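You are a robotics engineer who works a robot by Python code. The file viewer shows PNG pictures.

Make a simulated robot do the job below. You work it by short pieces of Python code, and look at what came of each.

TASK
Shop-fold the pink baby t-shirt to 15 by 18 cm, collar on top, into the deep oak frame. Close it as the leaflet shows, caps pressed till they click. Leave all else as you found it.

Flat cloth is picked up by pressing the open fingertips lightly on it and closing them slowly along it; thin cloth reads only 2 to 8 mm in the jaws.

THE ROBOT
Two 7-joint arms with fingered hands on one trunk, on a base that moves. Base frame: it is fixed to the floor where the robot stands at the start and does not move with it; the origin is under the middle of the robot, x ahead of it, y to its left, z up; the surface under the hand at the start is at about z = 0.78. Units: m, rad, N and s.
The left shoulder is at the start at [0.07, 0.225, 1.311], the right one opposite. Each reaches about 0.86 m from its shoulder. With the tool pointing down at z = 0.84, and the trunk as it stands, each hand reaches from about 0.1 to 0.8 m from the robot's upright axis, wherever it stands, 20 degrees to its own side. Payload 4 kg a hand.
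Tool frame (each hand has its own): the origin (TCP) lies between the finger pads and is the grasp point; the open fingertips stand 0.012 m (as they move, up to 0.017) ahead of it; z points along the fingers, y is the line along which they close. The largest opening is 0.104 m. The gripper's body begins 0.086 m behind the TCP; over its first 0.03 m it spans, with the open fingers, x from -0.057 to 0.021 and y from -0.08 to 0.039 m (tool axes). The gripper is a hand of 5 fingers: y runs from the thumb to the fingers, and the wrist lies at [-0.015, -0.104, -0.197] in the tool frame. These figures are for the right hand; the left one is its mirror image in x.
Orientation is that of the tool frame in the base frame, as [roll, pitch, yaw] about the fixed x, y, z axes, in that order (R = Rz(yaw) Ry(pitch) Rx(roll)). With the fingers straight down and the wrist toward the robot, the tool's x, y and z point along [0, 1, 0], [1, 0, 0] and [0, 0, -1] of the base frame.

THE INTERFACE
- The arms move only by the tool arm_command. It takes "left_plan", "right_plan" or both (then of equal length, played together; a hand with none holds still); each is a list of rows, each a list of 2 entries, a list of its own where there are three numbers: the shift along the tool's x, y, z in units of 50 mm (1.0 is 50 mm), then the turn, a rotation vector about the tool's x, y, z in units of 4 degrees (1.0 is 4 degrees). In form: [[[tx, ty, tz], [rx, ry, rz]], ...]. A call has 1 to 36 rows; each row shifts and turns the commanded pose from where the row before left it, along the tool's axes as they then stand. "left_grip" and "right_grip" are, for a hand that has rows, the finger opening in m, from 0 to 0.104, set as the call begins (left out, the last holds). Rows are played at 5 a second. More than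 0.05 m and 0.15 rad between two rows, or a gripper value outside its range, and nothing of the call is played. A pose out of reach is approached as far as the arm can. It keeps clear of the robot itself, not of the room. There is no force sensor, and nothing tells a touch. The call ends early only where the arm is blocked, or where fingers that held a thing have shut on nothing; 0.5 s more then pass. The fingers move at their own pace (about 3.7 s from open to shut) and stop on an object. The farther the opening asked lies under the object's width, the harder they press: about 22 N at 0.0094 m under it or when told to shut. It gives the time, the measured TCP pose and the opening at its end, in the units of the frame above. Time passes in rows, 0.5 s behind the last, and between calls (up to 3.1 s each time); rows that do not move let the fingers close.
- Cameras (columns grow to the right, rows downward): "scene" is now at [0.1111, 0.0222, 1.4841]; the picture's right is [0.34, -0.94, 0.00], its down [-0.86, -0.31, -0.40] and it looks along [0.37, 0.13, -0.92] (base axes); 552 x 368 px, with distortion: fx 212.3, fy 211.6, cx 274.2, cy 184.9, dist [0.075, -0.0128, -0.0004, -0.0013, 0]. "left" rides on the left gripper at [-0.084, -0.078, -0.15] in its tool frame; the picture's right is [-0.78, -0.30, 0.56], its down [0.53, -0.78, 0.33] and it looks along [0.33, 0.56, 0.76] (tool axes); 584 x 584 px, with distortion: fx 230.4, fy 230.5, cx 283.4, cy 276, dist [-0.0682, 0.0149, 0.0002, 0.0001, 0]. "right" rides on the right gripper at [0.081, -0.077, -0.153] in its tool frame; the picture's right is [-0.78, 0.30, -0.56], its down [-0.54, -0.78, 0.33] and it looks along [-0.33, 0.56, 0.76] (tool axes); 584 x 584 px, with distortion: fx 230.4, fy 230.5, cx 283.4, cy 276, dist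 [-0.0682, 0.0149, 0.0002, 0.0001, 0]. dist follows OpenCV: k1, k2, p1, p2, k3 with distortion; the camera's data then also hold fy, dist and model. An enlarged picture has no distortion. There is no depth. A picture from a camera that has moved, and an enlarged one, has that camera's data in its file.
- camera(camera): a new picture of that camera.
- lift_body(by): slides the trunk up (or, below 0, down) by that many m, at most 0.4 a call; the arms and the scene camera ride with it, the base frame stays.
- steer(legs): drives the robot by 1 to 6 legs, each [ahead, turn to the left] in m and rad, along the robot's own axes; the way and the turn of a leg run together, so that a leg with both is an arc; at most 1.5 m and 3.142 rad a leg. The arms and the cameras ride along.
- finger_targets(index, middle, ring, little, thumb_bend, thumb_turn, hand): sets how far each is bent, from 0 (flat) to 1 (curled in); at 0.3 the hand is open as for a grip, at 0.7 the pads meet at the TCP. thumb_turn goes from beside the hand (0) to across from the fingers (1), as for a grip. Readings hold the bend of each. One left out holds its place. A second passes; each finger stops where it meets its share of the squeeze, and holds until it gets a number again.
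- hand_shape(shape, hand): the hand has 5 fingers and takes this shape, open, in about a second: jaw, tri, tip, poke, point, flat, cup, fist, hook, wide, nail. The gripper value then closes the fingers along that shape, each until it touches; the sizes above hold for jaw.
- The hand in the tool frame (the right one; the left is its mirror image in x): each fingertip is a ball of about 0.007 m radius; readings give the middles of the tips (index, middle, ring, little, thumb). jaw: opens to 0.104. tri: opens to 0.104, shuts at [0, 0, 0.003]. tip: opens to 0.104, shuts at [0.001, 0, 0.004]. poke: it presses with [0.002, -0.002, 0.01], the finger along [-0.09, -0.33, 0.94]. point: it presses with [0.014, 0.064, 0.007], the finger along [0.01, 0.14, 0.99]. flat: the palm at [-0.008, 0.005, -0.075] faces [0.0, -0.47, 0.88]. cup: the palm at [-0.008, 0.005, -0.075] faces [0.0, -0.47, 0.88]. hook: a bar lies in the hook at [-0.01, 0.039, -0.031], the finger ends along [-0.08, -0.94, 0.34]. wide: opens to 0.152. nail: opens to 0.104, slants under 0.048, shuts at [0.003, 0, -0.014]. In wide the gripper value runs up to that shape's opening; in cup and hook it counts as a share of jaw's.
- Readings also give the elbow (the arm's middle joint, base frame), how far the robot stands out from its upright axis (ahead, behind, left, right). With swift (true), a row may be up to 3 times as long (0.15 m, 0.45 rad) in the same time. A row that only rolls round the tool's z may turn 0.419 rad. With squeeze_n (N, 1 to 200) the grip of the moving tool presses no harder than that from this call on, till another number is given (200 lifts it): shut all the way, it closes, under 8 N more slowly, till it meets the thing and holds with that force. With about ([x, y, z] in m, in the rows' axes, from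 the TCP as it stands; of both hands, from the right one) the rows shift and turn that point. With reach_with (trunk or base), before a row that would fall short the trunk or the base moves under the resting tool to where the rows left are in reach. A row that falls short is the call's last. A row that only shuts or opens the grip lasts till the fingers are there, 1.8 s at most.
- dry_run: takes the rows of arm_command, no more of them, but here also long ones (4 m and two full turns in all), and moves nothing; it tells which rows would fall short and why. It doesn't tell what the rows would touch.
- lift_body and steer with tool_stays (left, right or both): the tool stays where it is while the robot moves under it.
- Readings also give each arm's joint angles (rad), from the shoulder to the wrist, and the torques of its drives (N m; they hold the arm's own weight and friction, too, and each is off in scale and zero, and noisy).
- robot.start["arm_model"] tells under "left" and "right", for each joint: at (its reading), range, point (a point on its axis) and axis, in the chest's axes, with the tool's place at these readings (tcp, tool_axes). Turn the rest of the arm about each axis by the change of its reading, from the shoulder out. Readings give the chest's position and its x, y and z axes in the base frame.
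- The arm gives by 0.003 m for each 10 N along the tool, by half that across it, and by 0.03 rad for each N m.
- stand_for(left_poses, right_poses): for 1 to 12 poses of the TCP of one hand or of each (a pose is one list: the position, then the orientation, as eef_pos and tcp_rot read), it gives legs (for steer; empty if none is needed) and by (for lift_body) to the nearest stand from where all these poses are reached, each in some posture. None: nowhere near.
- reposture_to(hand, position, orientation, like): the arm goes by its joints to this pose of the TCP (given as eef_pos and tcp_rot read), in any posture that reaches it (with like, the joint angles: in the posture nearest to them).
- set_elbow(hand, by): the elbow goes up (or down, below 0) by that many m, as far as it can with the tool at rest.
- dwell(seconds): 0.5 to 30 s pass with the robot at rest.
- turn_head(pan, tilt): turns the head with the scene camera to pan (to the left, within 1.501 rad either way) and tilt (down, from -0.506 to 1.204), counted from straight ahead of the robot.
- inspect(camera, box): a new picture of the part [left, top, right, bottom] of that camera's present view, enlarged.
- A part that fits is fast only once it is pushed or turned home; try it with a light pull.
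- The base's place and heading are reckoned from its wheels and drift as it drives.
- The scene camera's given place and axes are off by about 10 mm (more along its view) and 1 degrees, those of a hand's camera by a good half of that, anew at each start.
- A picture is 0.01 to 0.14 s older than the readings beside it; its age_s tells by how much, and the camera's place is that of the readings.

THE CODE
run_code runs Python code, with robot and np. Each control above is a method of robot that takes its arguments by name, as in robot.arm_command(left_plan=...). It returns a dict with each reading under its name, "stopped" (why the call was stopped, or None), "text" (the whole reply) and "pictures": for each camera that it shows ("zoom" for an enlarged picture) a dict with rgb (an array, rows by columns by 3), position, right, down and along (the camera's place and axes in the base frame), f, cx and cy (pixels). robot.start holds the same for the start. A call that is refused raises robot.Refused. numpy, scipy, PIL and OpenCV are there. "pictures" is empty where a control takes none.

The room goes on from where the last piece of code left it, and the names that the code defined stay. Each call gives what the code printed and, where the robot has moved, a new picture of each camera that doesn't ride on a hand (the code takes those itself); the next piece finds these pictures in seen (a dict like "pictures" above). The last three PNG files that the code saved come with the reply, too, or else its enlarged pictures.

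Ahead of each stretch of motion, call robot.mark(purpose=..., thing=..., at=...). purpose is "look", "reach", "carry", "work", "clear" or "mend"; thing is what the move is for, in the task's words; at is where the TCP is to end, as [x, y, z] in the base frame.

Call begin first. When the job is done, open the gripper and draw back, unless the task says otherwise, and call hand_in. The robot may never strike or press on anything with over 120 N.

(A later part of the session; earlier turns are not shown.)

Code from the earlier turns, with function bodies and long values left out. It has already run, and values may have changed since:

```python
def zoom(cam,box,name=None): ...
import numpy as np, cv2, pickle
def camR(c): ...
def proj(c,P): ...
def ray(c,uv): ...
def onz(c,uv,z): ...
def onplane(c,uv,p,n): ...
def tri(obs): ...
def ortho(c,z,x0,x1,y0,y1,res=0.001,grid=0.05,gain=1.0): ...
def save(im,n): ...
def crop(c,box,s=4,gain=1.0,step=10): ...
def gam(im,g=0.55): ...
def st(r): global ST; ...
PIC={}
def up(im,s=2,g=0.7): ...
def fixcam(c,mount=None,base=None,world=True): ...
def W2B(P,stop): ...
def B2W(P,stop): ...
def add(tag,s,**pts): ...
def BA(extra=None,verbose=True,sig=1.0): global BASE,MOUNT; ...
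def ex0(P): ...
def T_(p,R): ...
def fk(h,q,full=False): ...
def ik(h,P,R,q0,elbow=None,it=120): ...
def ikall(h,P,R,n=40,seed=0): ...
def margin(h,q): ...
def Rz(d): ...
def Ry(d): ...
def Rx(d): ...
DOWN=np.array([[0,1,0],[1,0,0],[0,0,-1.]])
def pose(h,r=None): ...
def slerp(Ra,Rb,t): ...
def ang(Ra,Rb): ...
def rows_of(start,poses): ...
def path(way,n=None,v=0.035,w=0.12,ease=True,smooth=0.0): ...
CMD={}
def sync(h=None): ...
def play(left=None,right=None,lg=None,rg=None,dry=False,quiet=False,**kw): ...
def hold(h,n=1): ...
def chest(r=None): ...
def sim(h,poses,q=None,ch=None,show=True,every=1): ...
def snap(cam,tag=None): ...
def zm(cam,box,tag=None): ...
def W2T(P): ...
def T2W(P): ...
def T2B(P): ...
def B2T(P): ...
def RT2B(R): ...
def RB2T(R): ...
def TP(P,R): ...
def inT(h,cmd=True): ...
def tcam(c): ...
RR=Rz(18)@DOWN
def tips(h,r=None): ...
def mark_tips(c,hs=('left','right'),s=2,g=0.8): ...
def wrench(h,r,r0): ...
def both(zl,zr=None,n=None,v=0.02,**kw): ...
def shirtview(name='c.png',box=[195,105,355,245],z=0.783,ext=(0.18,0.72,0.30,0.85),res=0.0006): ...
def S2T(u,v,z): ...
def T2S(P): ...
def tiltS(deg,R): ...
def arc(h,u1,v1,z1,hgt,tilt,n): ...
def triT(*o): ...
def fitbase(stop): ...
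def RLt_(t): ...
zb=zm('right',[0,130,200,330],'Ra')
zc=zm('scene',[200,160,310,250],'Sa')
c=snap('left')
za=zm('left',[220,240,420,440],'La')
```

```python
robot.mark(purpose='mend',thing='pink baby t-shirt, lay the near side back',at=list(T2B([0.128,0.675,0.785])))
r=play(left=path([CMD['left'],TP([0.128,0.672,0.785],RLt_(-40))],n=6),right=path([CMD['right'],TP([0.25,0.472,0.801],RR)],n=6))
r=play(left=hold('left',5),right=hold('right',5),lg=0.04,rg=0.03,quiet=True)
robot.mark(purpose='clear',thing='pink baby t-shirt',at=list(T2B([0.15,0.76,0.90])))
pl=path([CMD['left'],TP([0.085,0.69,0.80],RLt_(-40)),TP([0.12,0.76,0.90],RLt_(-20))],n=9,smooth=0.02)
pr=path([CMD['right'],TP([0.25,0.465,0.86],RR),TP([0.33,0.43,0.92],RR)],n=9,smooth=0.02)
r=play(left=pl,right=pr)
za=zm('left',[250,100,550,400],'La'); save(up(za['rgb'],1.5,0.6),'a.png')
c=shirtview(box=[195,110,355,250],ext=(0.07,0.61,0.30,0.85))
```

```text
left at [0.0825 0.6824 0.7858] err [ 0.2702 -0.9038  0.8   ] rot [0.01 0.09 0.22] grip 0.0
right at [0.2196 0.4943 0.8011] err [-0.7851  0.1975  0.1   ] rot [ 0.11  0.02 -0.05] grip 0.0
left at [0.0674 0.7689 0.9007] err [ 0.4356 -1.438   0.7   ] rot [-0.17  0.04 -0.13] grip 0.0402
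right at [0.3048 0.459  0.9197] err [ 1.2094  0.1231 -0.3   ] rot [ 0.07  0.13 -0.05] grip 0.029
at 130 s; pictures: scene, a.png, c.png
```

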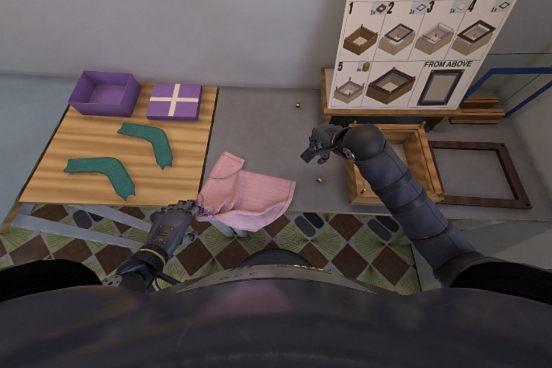

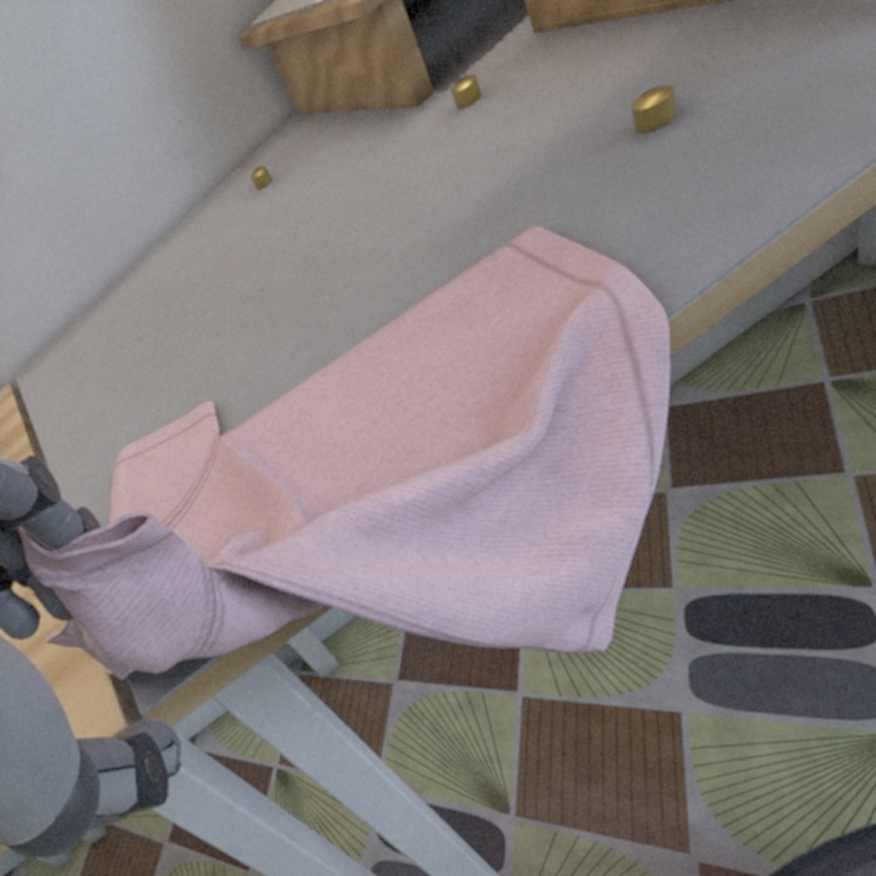

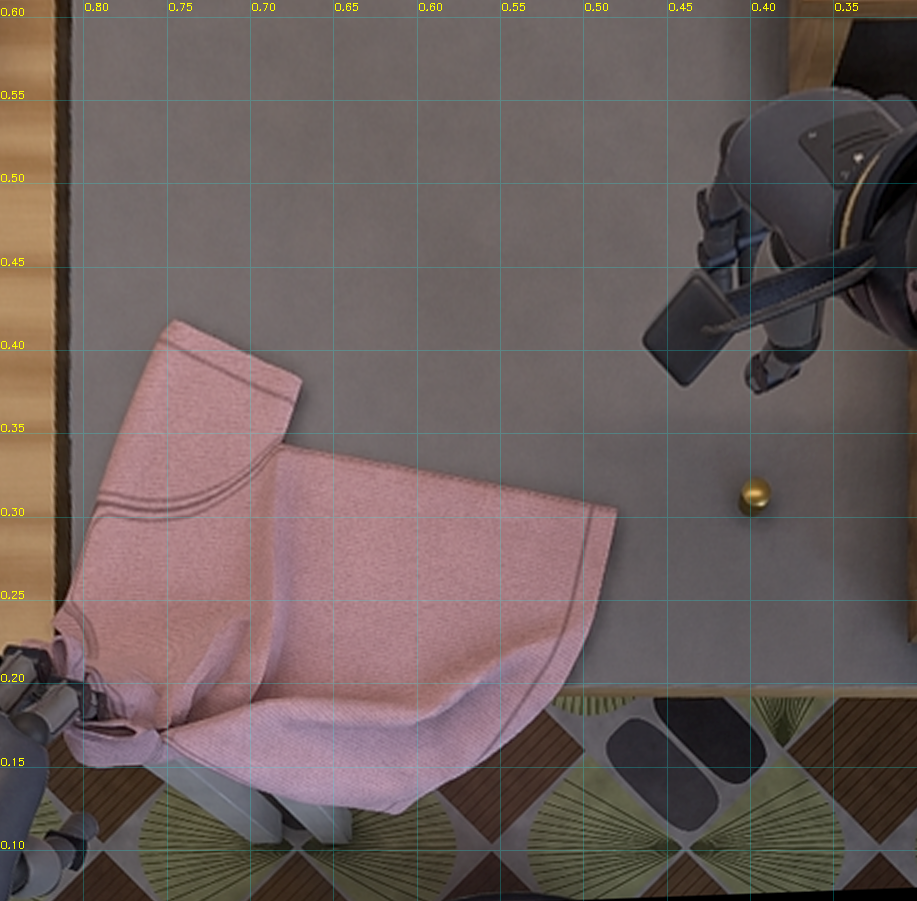

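```python
za=zm('left',[205,250,345,390],'La'); save(up(za['rgb'],2,0.6),'a.png')
zc=zm('scene',[170,185,240,235],'Sa'); save(up(zc['rgb'],2,0.7),'c.png')
c=snap('right'); save(up(c['rgb'],1.5,0.7),'b.png')
print(B2T(tips('left')),ST['left_fingertips'],ST['left_bend'])
```

```text
[[0.1465 0.7479 0.9067]
 [0.1488 0.765  0.9074]
 [0.1501 0.7814 0.9096]
 [0.1507 0.7964 0.9222]
 [0.0953 0.7616 0.8887]] [[-0.0059, 0.028, 0.0038], [0.0114, 0.0276, 0.0029], [0.0277, 0.0268, 0.0002], [0.0426, 0.0292, -0.0124], [-0.0013, -0.0278, 0.0027]] [0.54, 0.55, 0.55, 0.55, 0.55, 1.0]
at 130 s; pictures: a.png, c.png, b.png
```

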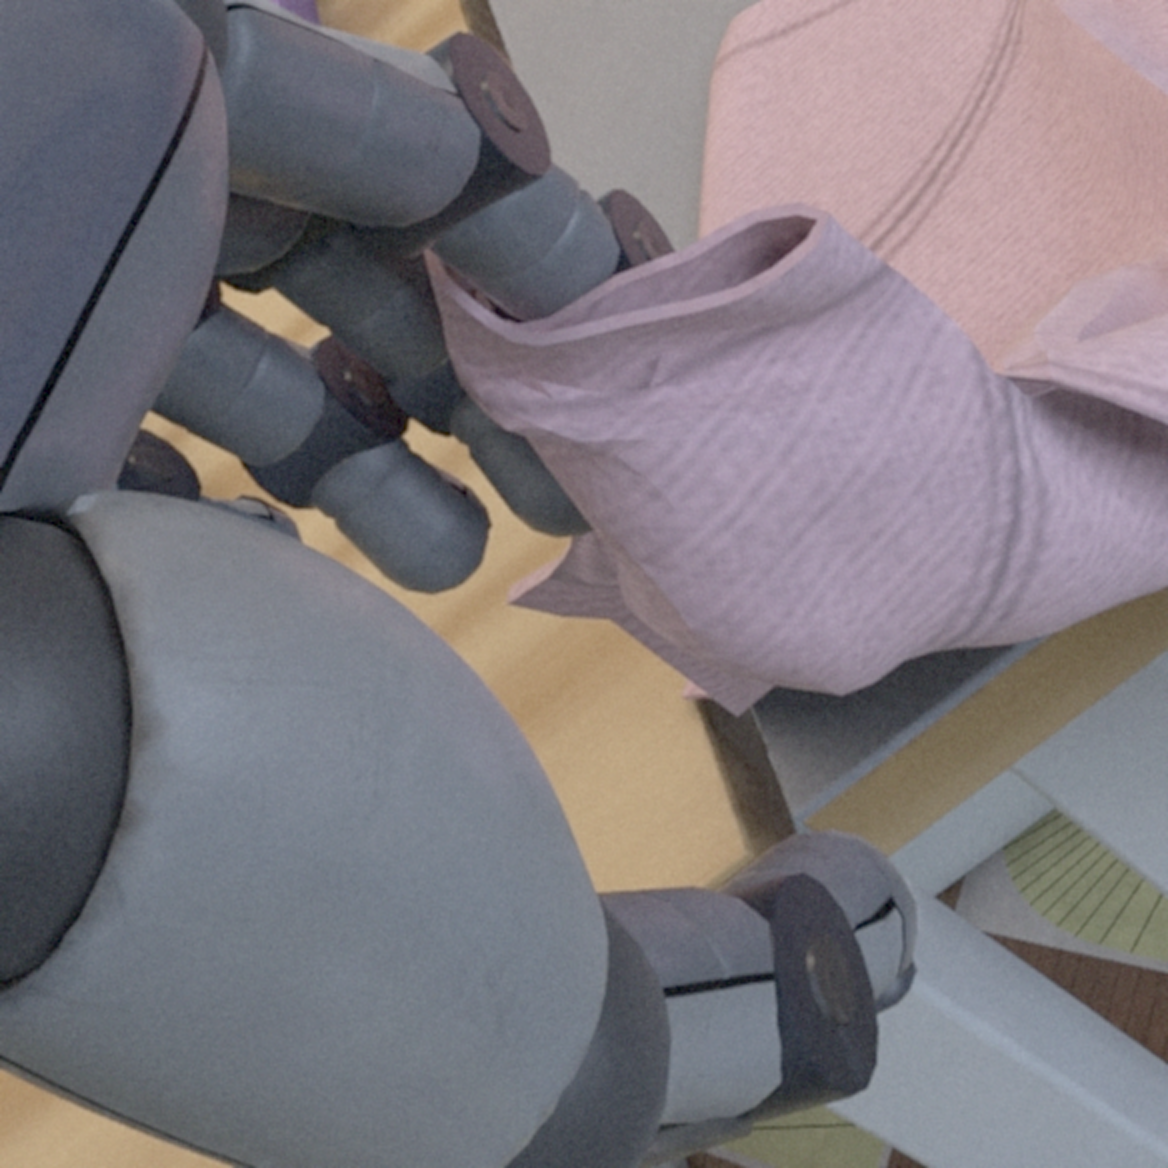

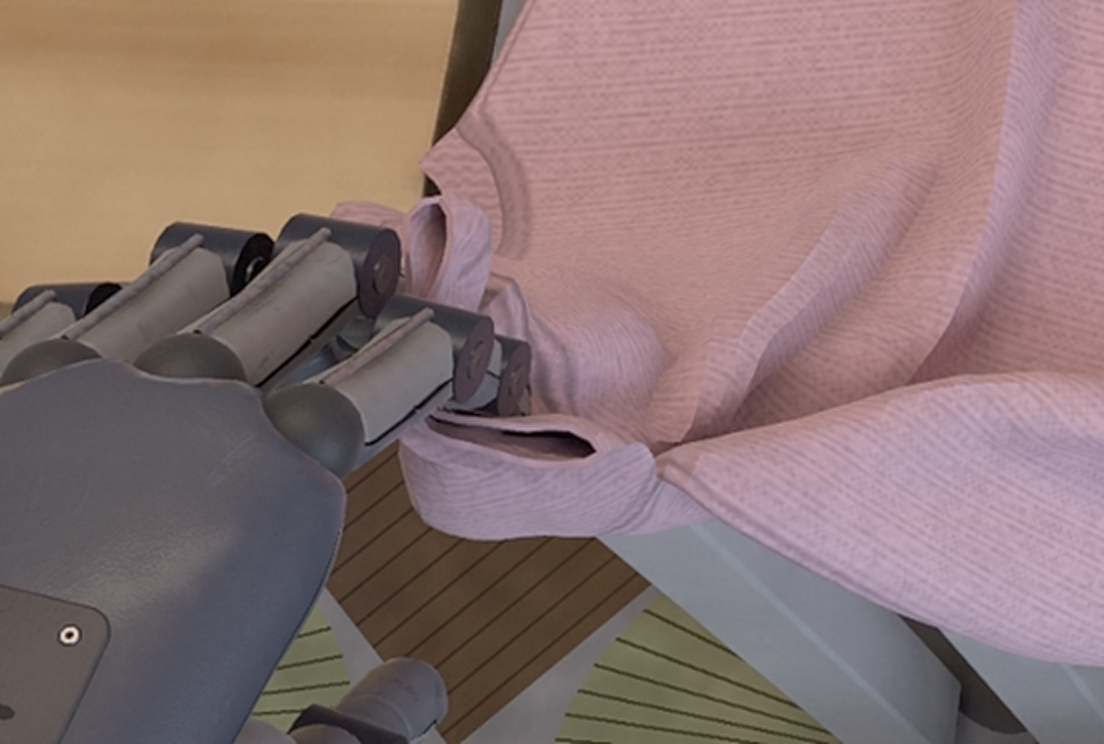

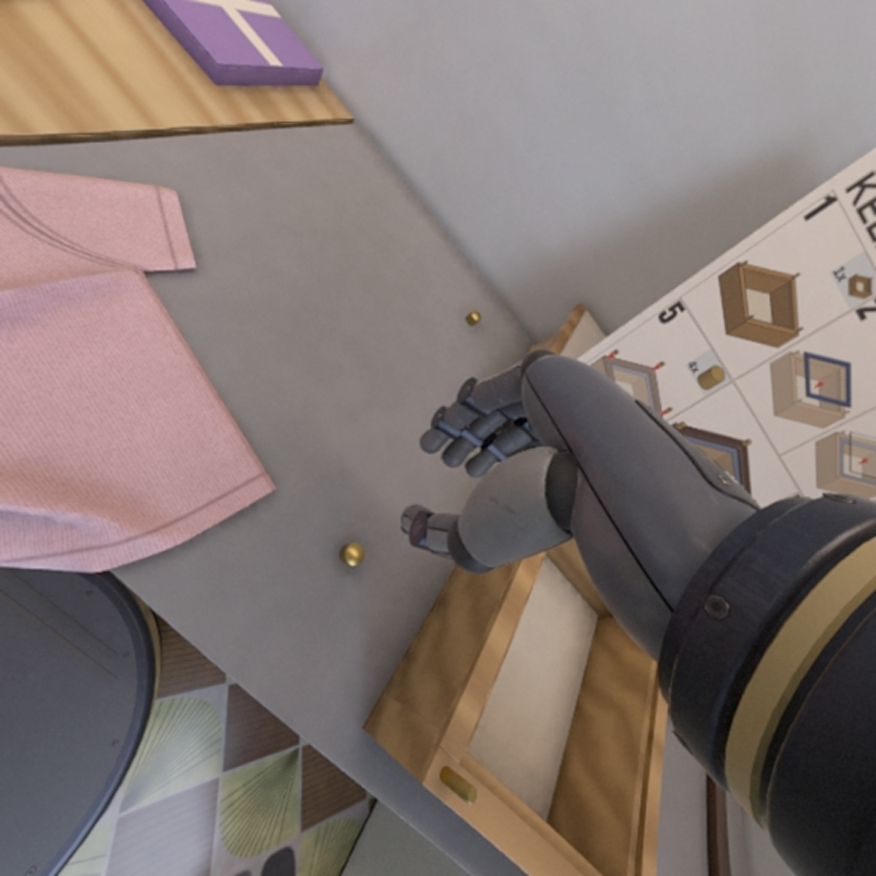

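```python
za=zm('left',[340,150,510,370],'La'); save(up(za['rgb'],2,0.6),'a.png')
zc=zm('scene',[195,165,305,240],'Sa'); save(up(zc['rgb'],2,0.7),'c.png')
```

```text
at 130 s; pictures: a.png, c.png
```

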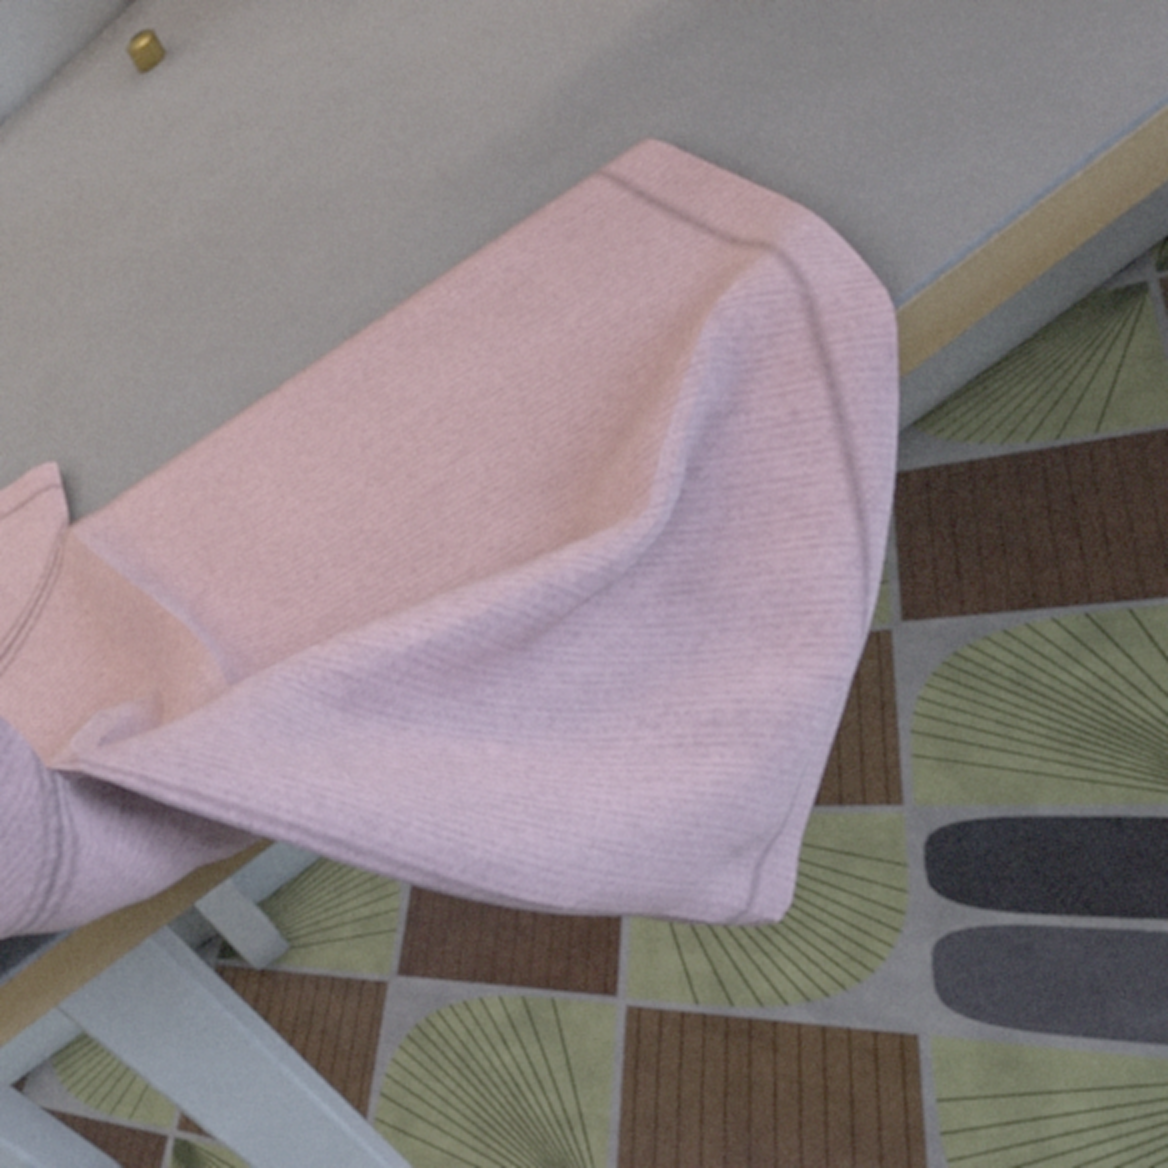

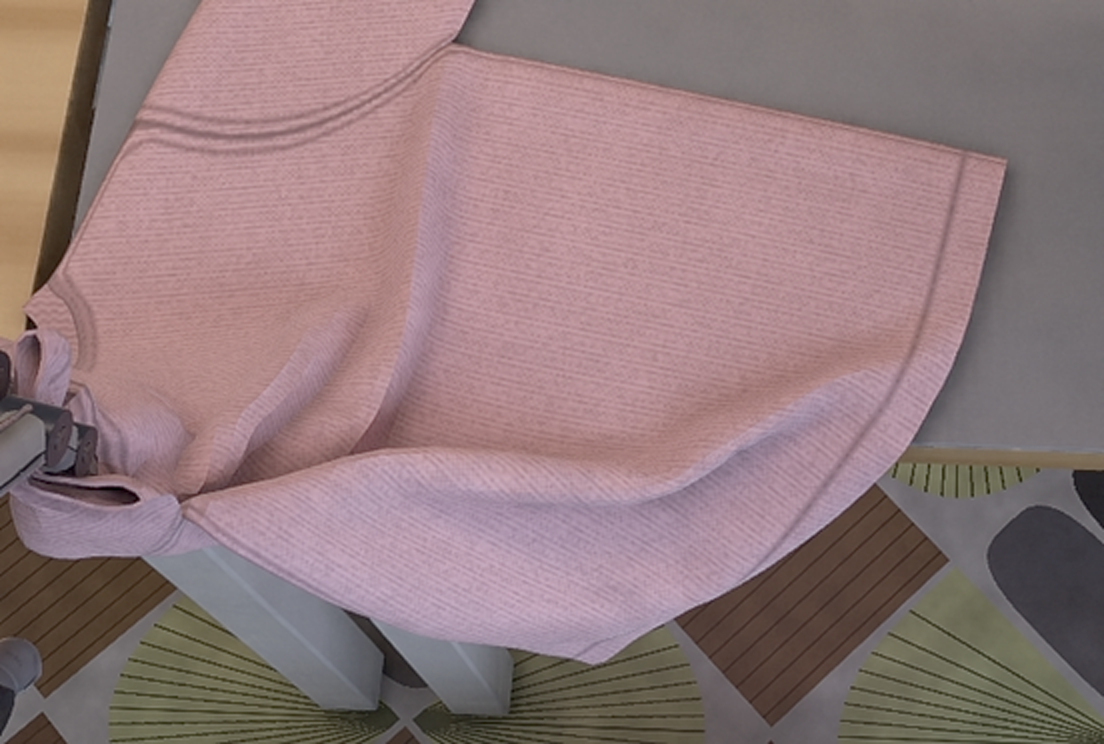

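```python
def edge3d(t1,s1,pts,t2,s2,poly):
    poly=np.array(poly,float); dense=np.vstack([np.linspace(a,b,30) for a,b in zip(poly[:-1],poly[1:])]); c1=tcam(t1); c2=tcam(t2); out=[]
    for p in pts:
        res=[tri([(c1,(np.array(p)+.5)/s1-.5),(c2,(q+.5)/s2-.5)]) for q in dense]
        P,e=min(res,key=lambda x:x[1][0]); out.append(P); print(p,P,e)
    return out
print(triT(('La',2,(783,919)),('Sa',2,(598,664))))
print(triT(('La',2,(52,768)),('Sa',2,(185,505))))
print(triT(('La',2,(748,912)),('Sa',2,(572,652))))
edge3d('La',2,[(680,921),(560,912),(400,885),(250,835)],'Sa',2,[(598,664),(560,655),(490,645),(420,634),(345,612),(270,576),(225,545)])
edge3d('La',2,[(800,850),(830,750),(880,590),(897,400)],'Sa',2,[(598,664),(640,636),(740,585),(810,535),(880,480),(930,410)])
```

```text
(array([0.1372, 0.6203, 0.7026]), [0.0009, 0.0009])
(array([0.1431, 0.7217, 0.8822]), [0.0001, 0.0001])
(array([0.1377, 0.6277, 0.7157]), [0.0002, 0.0002])
(680, 921) [0.1342 0.6432 0.7359] [0.0001, 0.0001]
(560, 912) [0.1295 0.6655 0.7757] [0.0001, 0.0001]
(400, 885) [0.1281 0.6876 0.8169] [0.0002, 0.0002]
(250, 835) [0.1306 0.703  0.8515] [0.0, 0.0]
(800, 850) [0.3147 0.5029 0.3649] [0.0001, 0.0001]
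(830, 750) [0.1395 0.598  0.7493] [0.0, 0.0]
(880, 590) [0.1436 0.5769 0.7802] [0.0, 0.0]
(897, 400) [0.1971 0.5188 0.7547] [0.0, 0.0]
at 130 s; pictures: none, as the robot has not moved
```

```python
RRf=Rz(-10.8)@DOWN
cn=np.array([0.3046,0.4804,0]); vv=np.array([0.187,0.982,0]); nn=np.array([0.982,-0.187,0])
gr=cn+0.04*vv-0.0215*nn
robot.mark(purpose='mend',thing='pink baby t-shirt, pinch the far edge',at=list(T2B(gr+[0,0,0.793])))
pr=path([CMD['right'],TP(gr+[0,-0.005,0.85],RRf),TP(gr+[0,0,0.7975],RRf)],n=9,smooth=0.02)
r0=play(right=pr,rg=0.024)
r=play(right=[TP(gr+[0,0,0.7925],RRf)]); print(wrench('right',r,r0),r['right_fingertips'])
zb=zm('right',[220,250,380,410],'Ra'); save(mark_tips(zb,s=1.5),'b.png')
```

```text
right at [0.2577 0.5499 0.797 ] err [ 0.7735  0.8797 -0.5   ] rot [-0.11  0.04  0.16] grip 0.0226
right at [0.2581 0.5499 0.7933] err [1.1735 0.8797 0.8   ] rot [0.   0.02 0.16] grip 0.0228
[0.3071 0.1824 2.6644] [[0.0062, 0.018, 0.0044], [-0.0114, 0.0193, 0.0038], [-0.027, 0.0202, 0.0011], [-0.044, 0.0215, -0.0129], [-0.0001, -0.0201, 0.0028]]
at 133 s; pictures: scene, b.png
```

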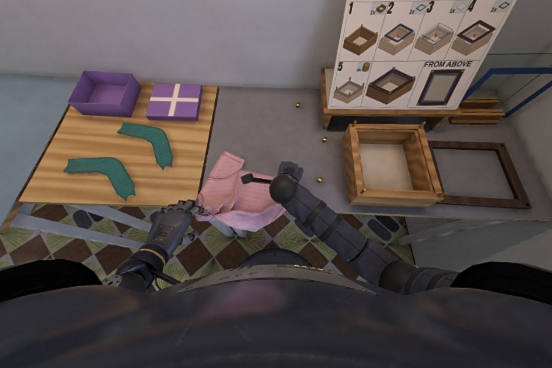

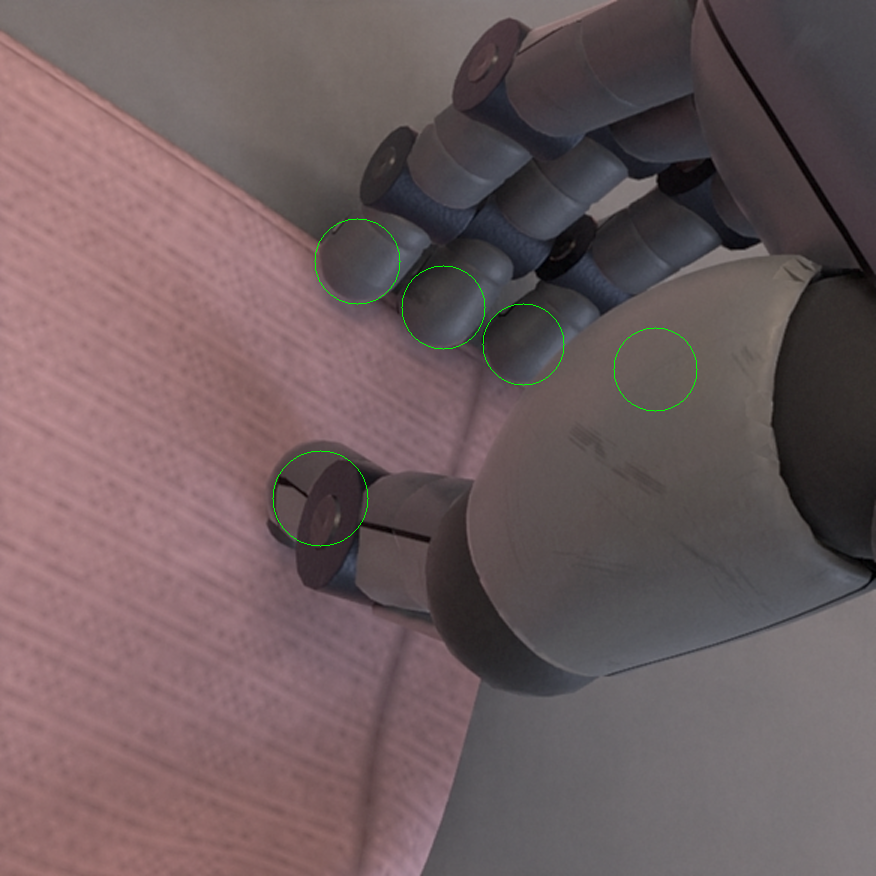

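```python
r=play(right=[TP(gr+[0,0,0.793],RRf)]*6,rg=0.0,squeeze_n=10); print(r['right_fingertips'],wrench('right',r,r0))
zb=zm('right',[220,250,380,410],'Ra'); save(up(zb['rgb'],1.5,0.8),'a.png')
r=play(right=path([CMD['right'],TP(gr+[0.008,0,0.806],RRf)],n=3)); print(r['right_fingertips'],wrench('right',r,r0))
zb=zm('right',[200,230,400,430],'Ra'); save(up(zb['rgb'],1.5,0.8),'b.png')
za=zm('left',[360,130,480,250],'La'); save(up(za['rgb'],1.5,0.7),'c.png')
```

```text
right at [0.2581 0.5499 0.7942] err [1.1735 0.8797 1.2   ] rot [-0.01 -0.09  0.16] grip 0.0
[[0.0059, 0.0059, 0.0042], [-0.0109, 0.0046, 0.0055], [-0.0274, 0.0003, -0.0001], [-0.0429, 0.002, -0.0117], [-0.0013, -0.0083, 0.0036]] [0.3986 0.9941 3.7812]
right at [0.2656 0.5501 0.8054] err [ 0.701   0.4167 -0.6   ] rot [-0.11  0.04  0.16] grip 0.0
[[0.0059, 0.0059, 0.0042], [-0.0109, 0.0046, 0.0055], [-0.0274, 0.0003, -0.0001], [-0.0429, 0.002, -0.0117], [-0.0013, -0.0083, 0.0036]] [ 0.1908 -0.0493 -0.2191]
at 137 s; pictures: scene, a.png, b.png, c.png
```

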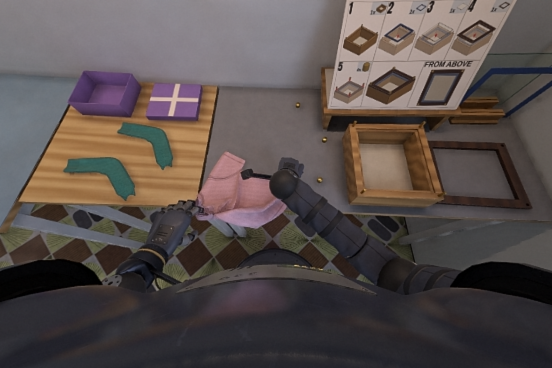

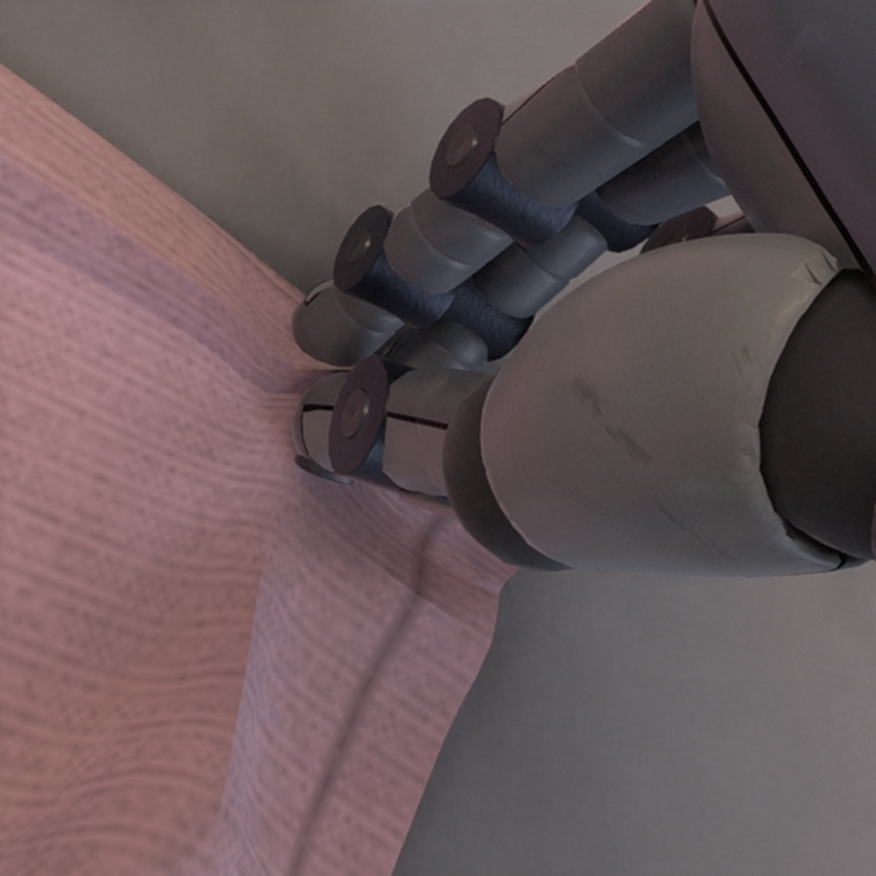

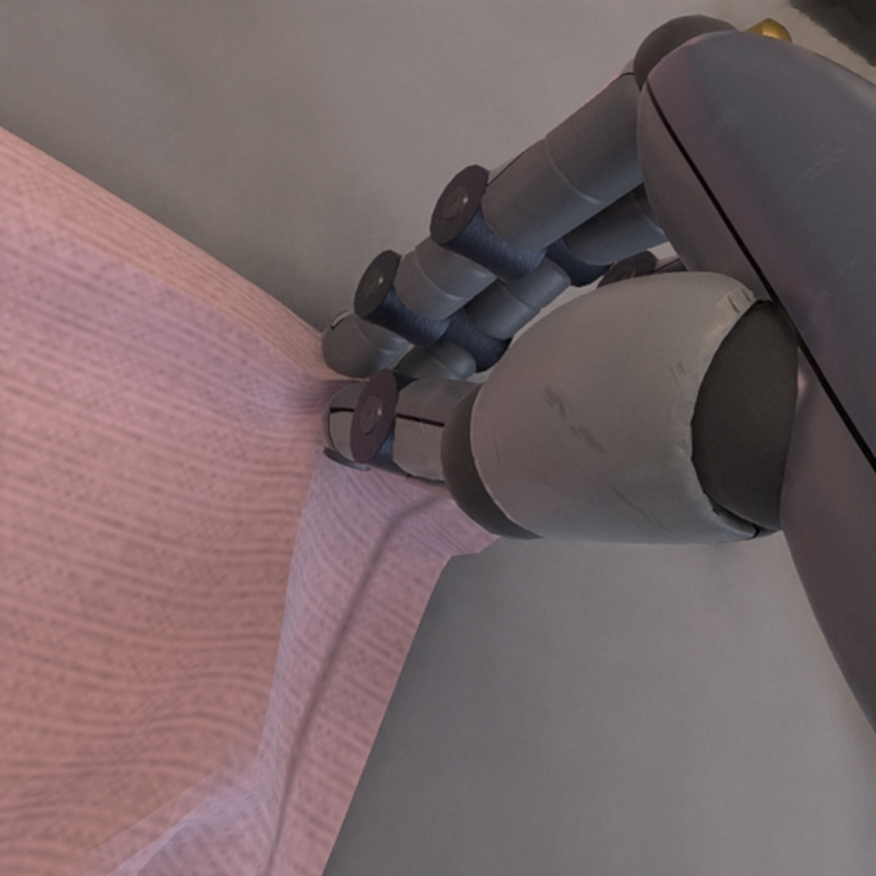

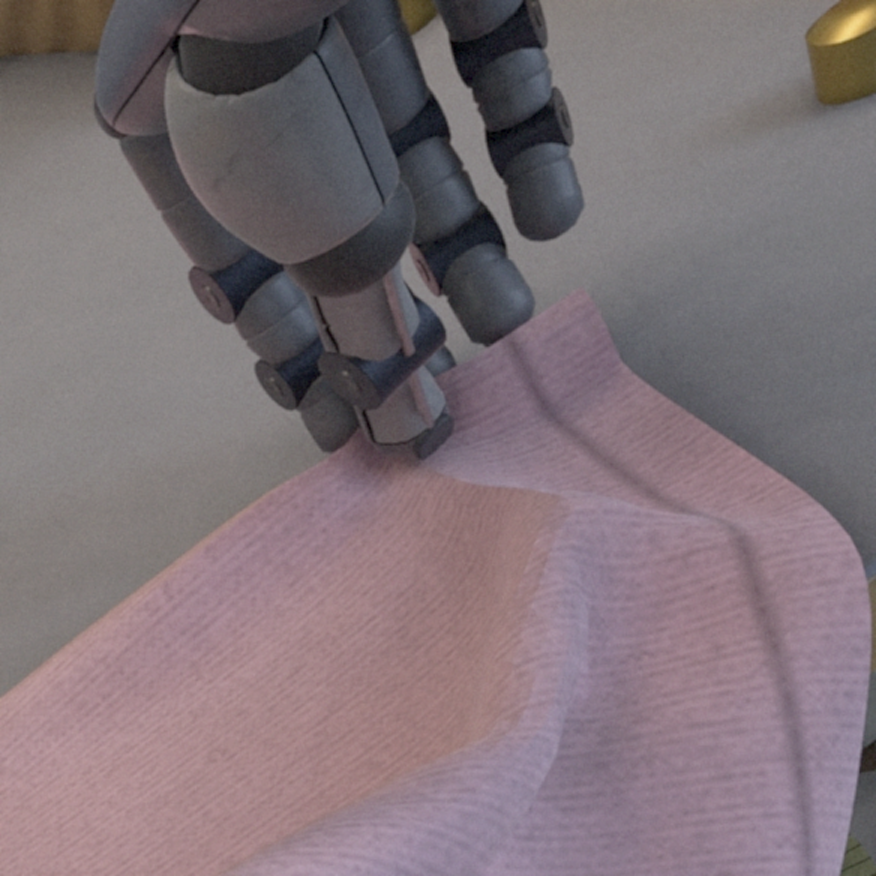

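```python
robot.mark(purpose='mend',thing='pink baby t-shirt, draw it back onto the table',at=list(T2B([0.455,0.478,0.802])))
RR0=Rz(5)@DOWN
pr=path([CMD['right'],TP([0.455,0.478,0.802],RR0)],n=16)
pl=path([CMD['left'],TP([0.14,0.678,0.802],RLt_(-20))],n=16)
r=play(left=pl,right=pr)
za=zm('left',[200,130,500,430],'La'); save(up(za['rgb'],1.5,0.6),'a.png')
c=shirtview(box=[195,100,355,240],ext=(0.07,0.61,0.30,0.85))
```

```text
left at [0.0948 0.6893 0.8021] err [ 1.1087 -0.9776  0.1   ] rot [-0.18 -0.07 -0.13] grip 0.0406
right at [0.4251 0.5176 0.8012] err [ 0.9174  0.5288 -0.8   ] rot [-0.01  0.03 -0.17] grip 0.0
at 141 s; pictures: scene, a.png, c.png
```

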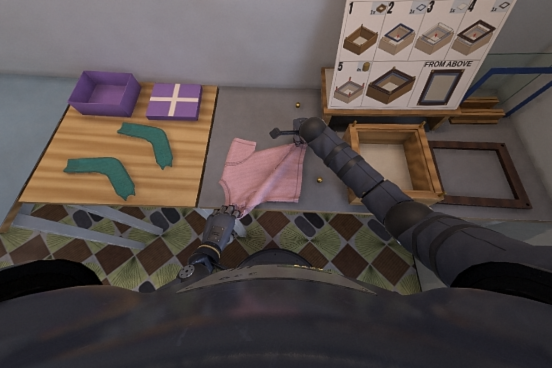

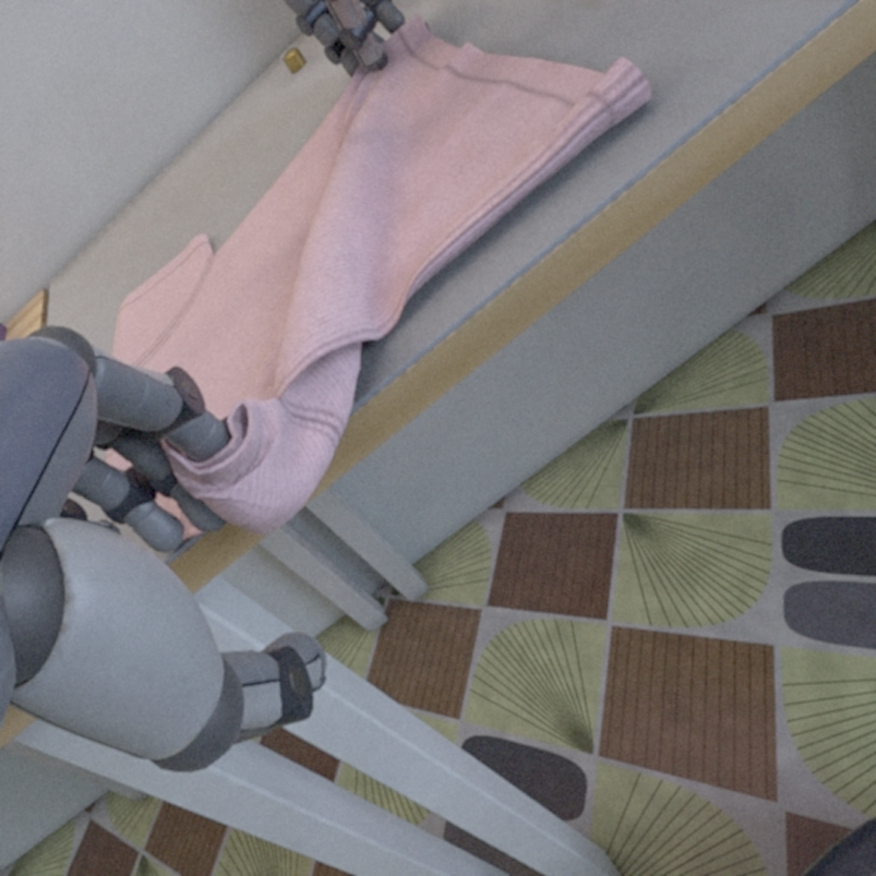

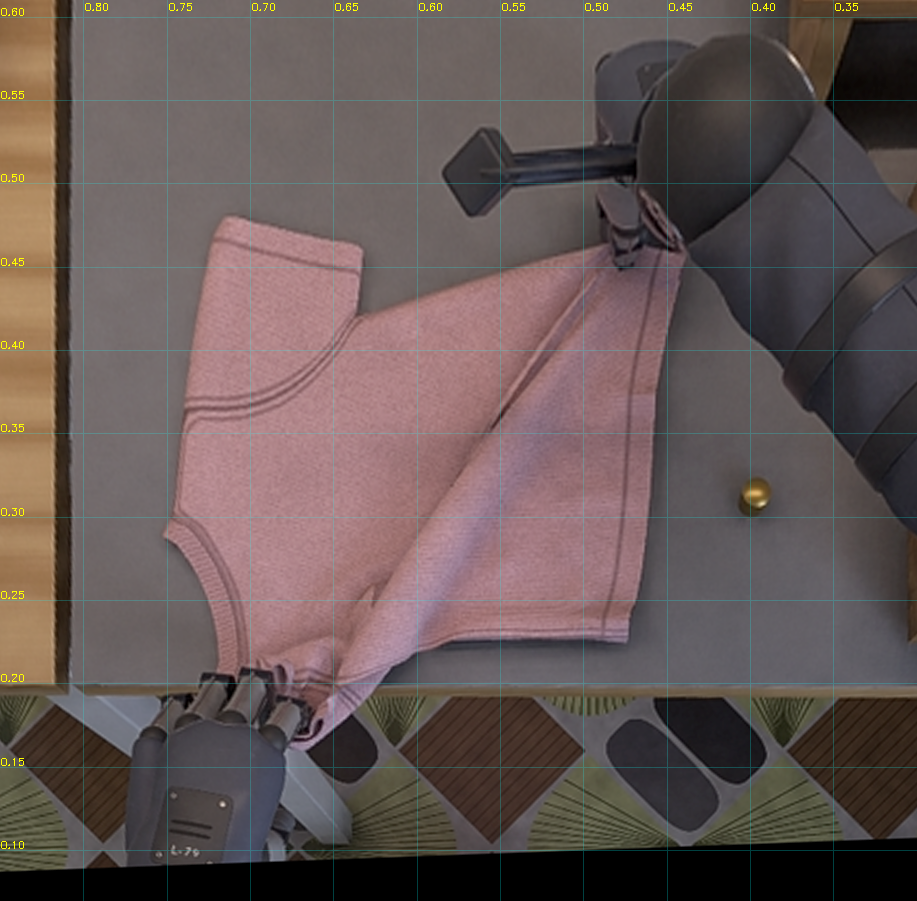

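```python
robot.mark(purpose='mend',thing='pink baby t-shirt, free the cuff from the fingers',at=list(CMD['left'][0]))
r=st(robot.finger_targets(hand='left',index=0.42,middle=0.8,ring=0.8,little=0.8)); print(r['left_fingertips'],r['left_bend'])
za=zm('left',[205,230,365,390],'La'); save(up(za['rgb'],1.5,0.6),'a.png')
zc=zm('scene',[205,180,275,230],'Sa'); save(up(zc['rgb'],2,0.7),'c.png')
```

```text
[[-0.0062, 0.0429, 0.0049], [0.0103, -0.0078, -0.0137], [0.0257, -0.01, -0.016], [0.0352, -0.0047, -0.0233], [0.001, -0.0281, 0.003]] [0.42, 0.79, 0.79, 0.78, 0.55, 1.0]
at 143 s; pictures: scene, a.png, c.png
```

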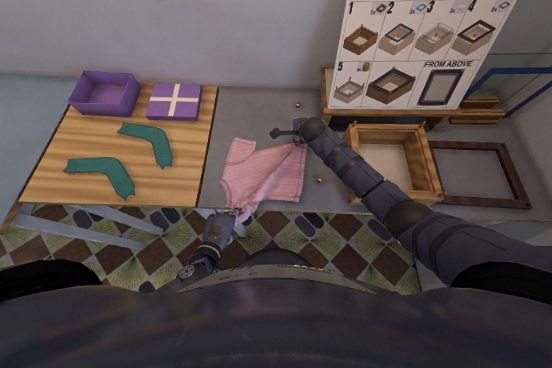

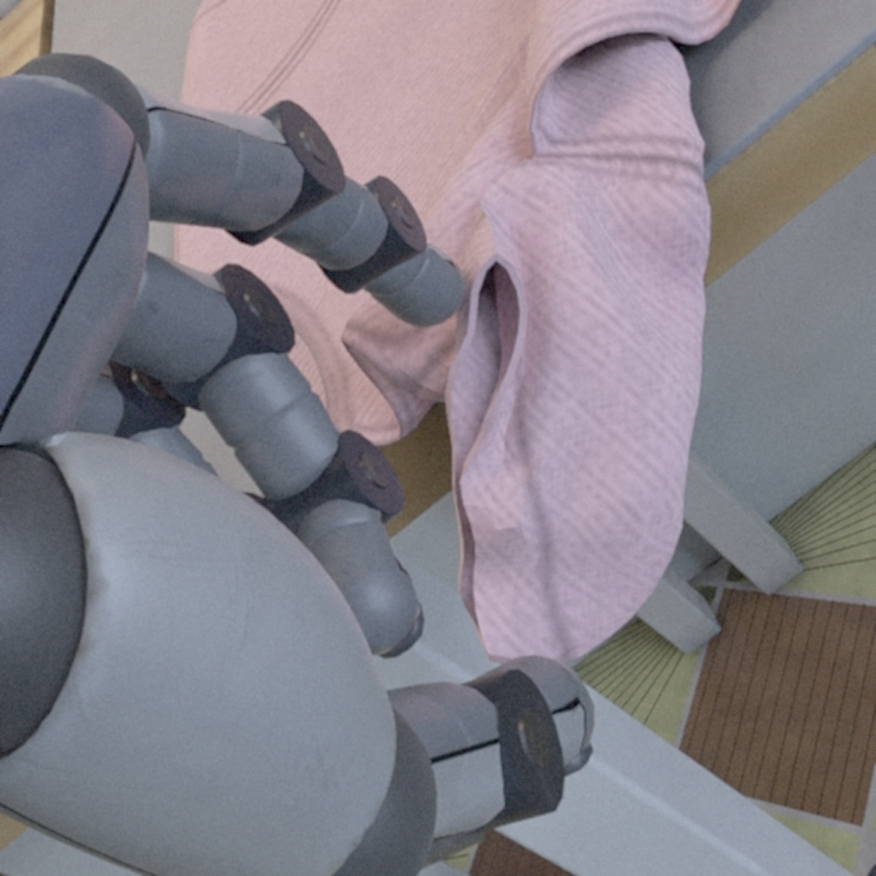

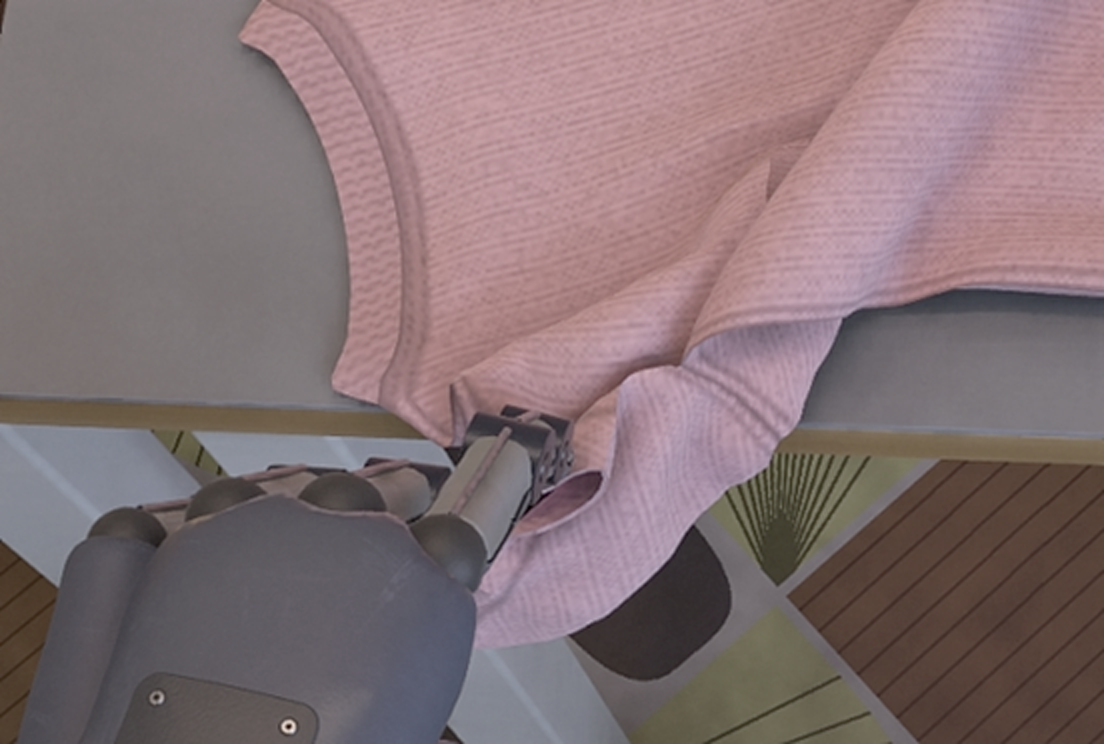

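```python
RLf=Rz(-20)@DOWN
tip=np.array([0.480,0.712,0]); low=np.array([0.462,0.633,0]); e=(tip-low)/np.linalg.norm(tip-low); nn=np.array([e[1],-e[0],0])
gl=tip-0.036*e-0.027*nn; print(gl)
robot.mark(purpose='reach',thing='pink baby t-shirt, far sleeve',at=list(T2B(gl+[0,0,0.793])))
r=play(left=path([CMD['left'],TP([0.125,0.715,0.84],RLt_(-20)),TP([0.16,0.72,0.90],RLt_(-10))],n=6,smooth=0.015))
r=play(left=path([CMD['left'],TP([0.38,0.70,0.89],RLf),TP(gl+[0,0,0.84],RLf)],n=11,smooth=0.03),lg=0.03)
r=st(robot.lift_body(by=-0.09,tool_stays='both')); print(r['stopped'],r['chest position'],r['left_elbow'],r['right_elbow'])
for h in('left','right'): print(pose(h)[0]-CMD[h][0])
za=zm('left',[200,230,400,430],'La'); save(mark_tips(za,s=1.5),'a.png')
c=shirtview(box=[185,80,365,235],ext=(0.07,0.61,0.30,0.85))
```

```text
[0.4457 0.6829 0.    ]
left at [0.1116 0.7329 0.9006] err [ 1.4582 -0.8906  0.6   ] rot [ 0.1  -0.13 -0.01] grip 0.0564
left at [0.3989 0.7191 0.8406] err [ 0.989  -1.3914  0.6   ] rot [ 0.05  0.2  -0.15] grip 0.0298
None [-0.1616, 0.5306, 1.2199] [0.044, 0.924, 0.981] [0.1111, 0.266, 0.946]
[ 0.001  -0.001   0.0009]
[0.0013 0.0001 0.0003]
at 150 s; pictures: scene, a.png, c.png
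```

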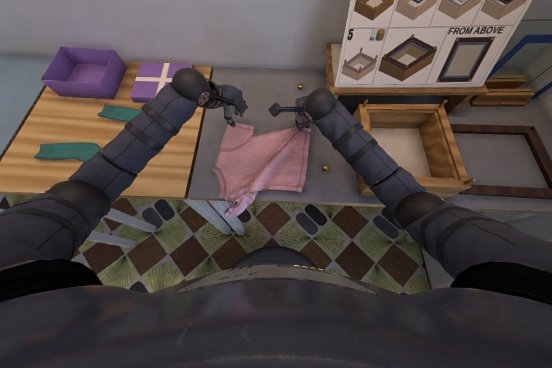

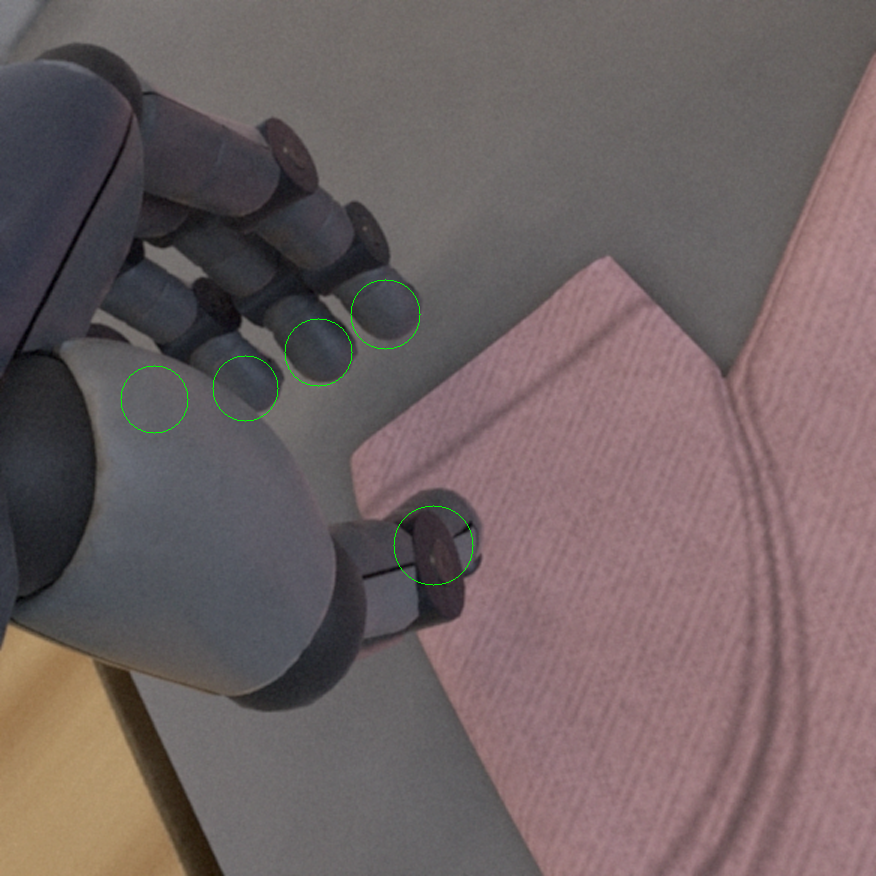

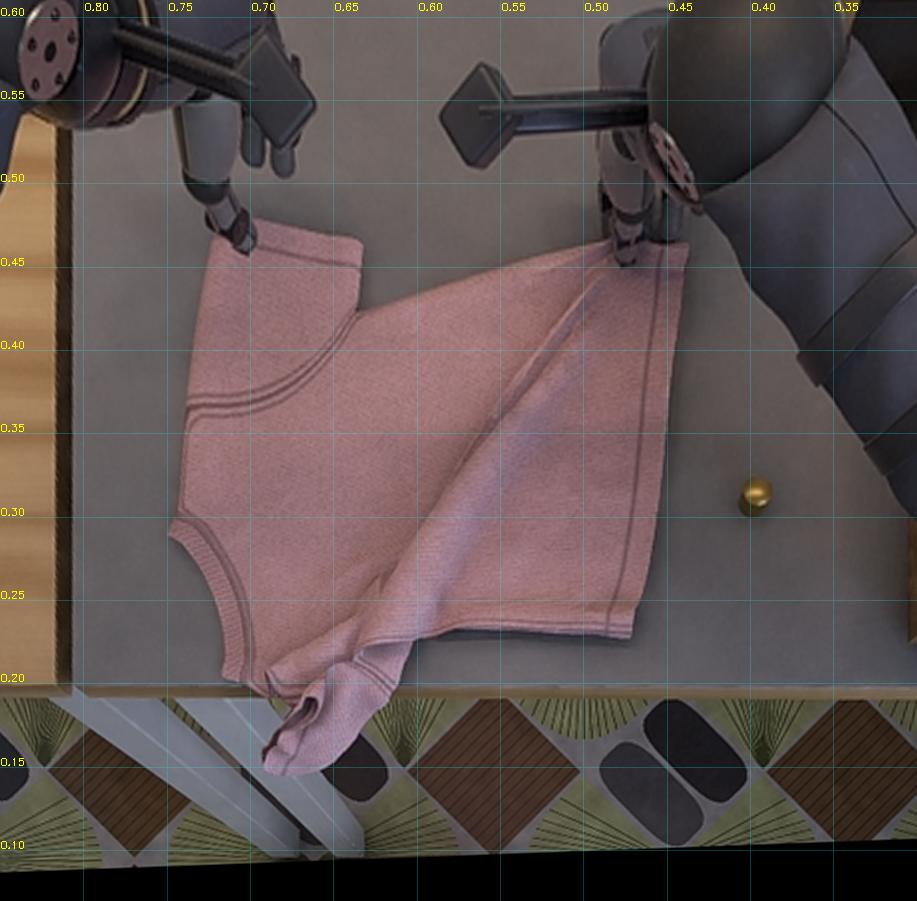

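```python
c=tcam('La'); tip=onz(c,np.array((352,460))/1.5,0.783); low=onz(c,np.array((608,257))/1.5,0.783); print(tip,low)
e=(tip-low)/np.linalg.norm(tip-low); nn=np.array([e[1],-e[0],0]); gl=tip-0.036*e-0.028*nn; gl[2]=0
r0=play(left=path([CMD['left'],TP(gl+[0,0,0.7975],RLf)],n=5))
r=play(left=[TP(gl+[0,0,0.7928],RLf)]); F=wrench('left',r,r0); print(F)
za=zm('left',[220,250,380,410],'La'); save(mark_tips(za,s=1.5),'a.png')
```

```text
[0.4806 0.7145 0.783 ] [0.4628 0.6325 0.783 ]
left at [0.399  0.7216 0.7979] err [ 1.3321 -1.2261  0.4   ] rot [ 0.02  0.09 -0.15] grip 0.0298
left at [0.3983 0.7214 0.7939] err [ 0.6321 -1.4261  1.1   ] rot [ 0.01  0.02 -0.15] grip 0.0298
[ 1.0341 -0.8423  0.7113]
at 151 s; pictures: scene, a.png
```

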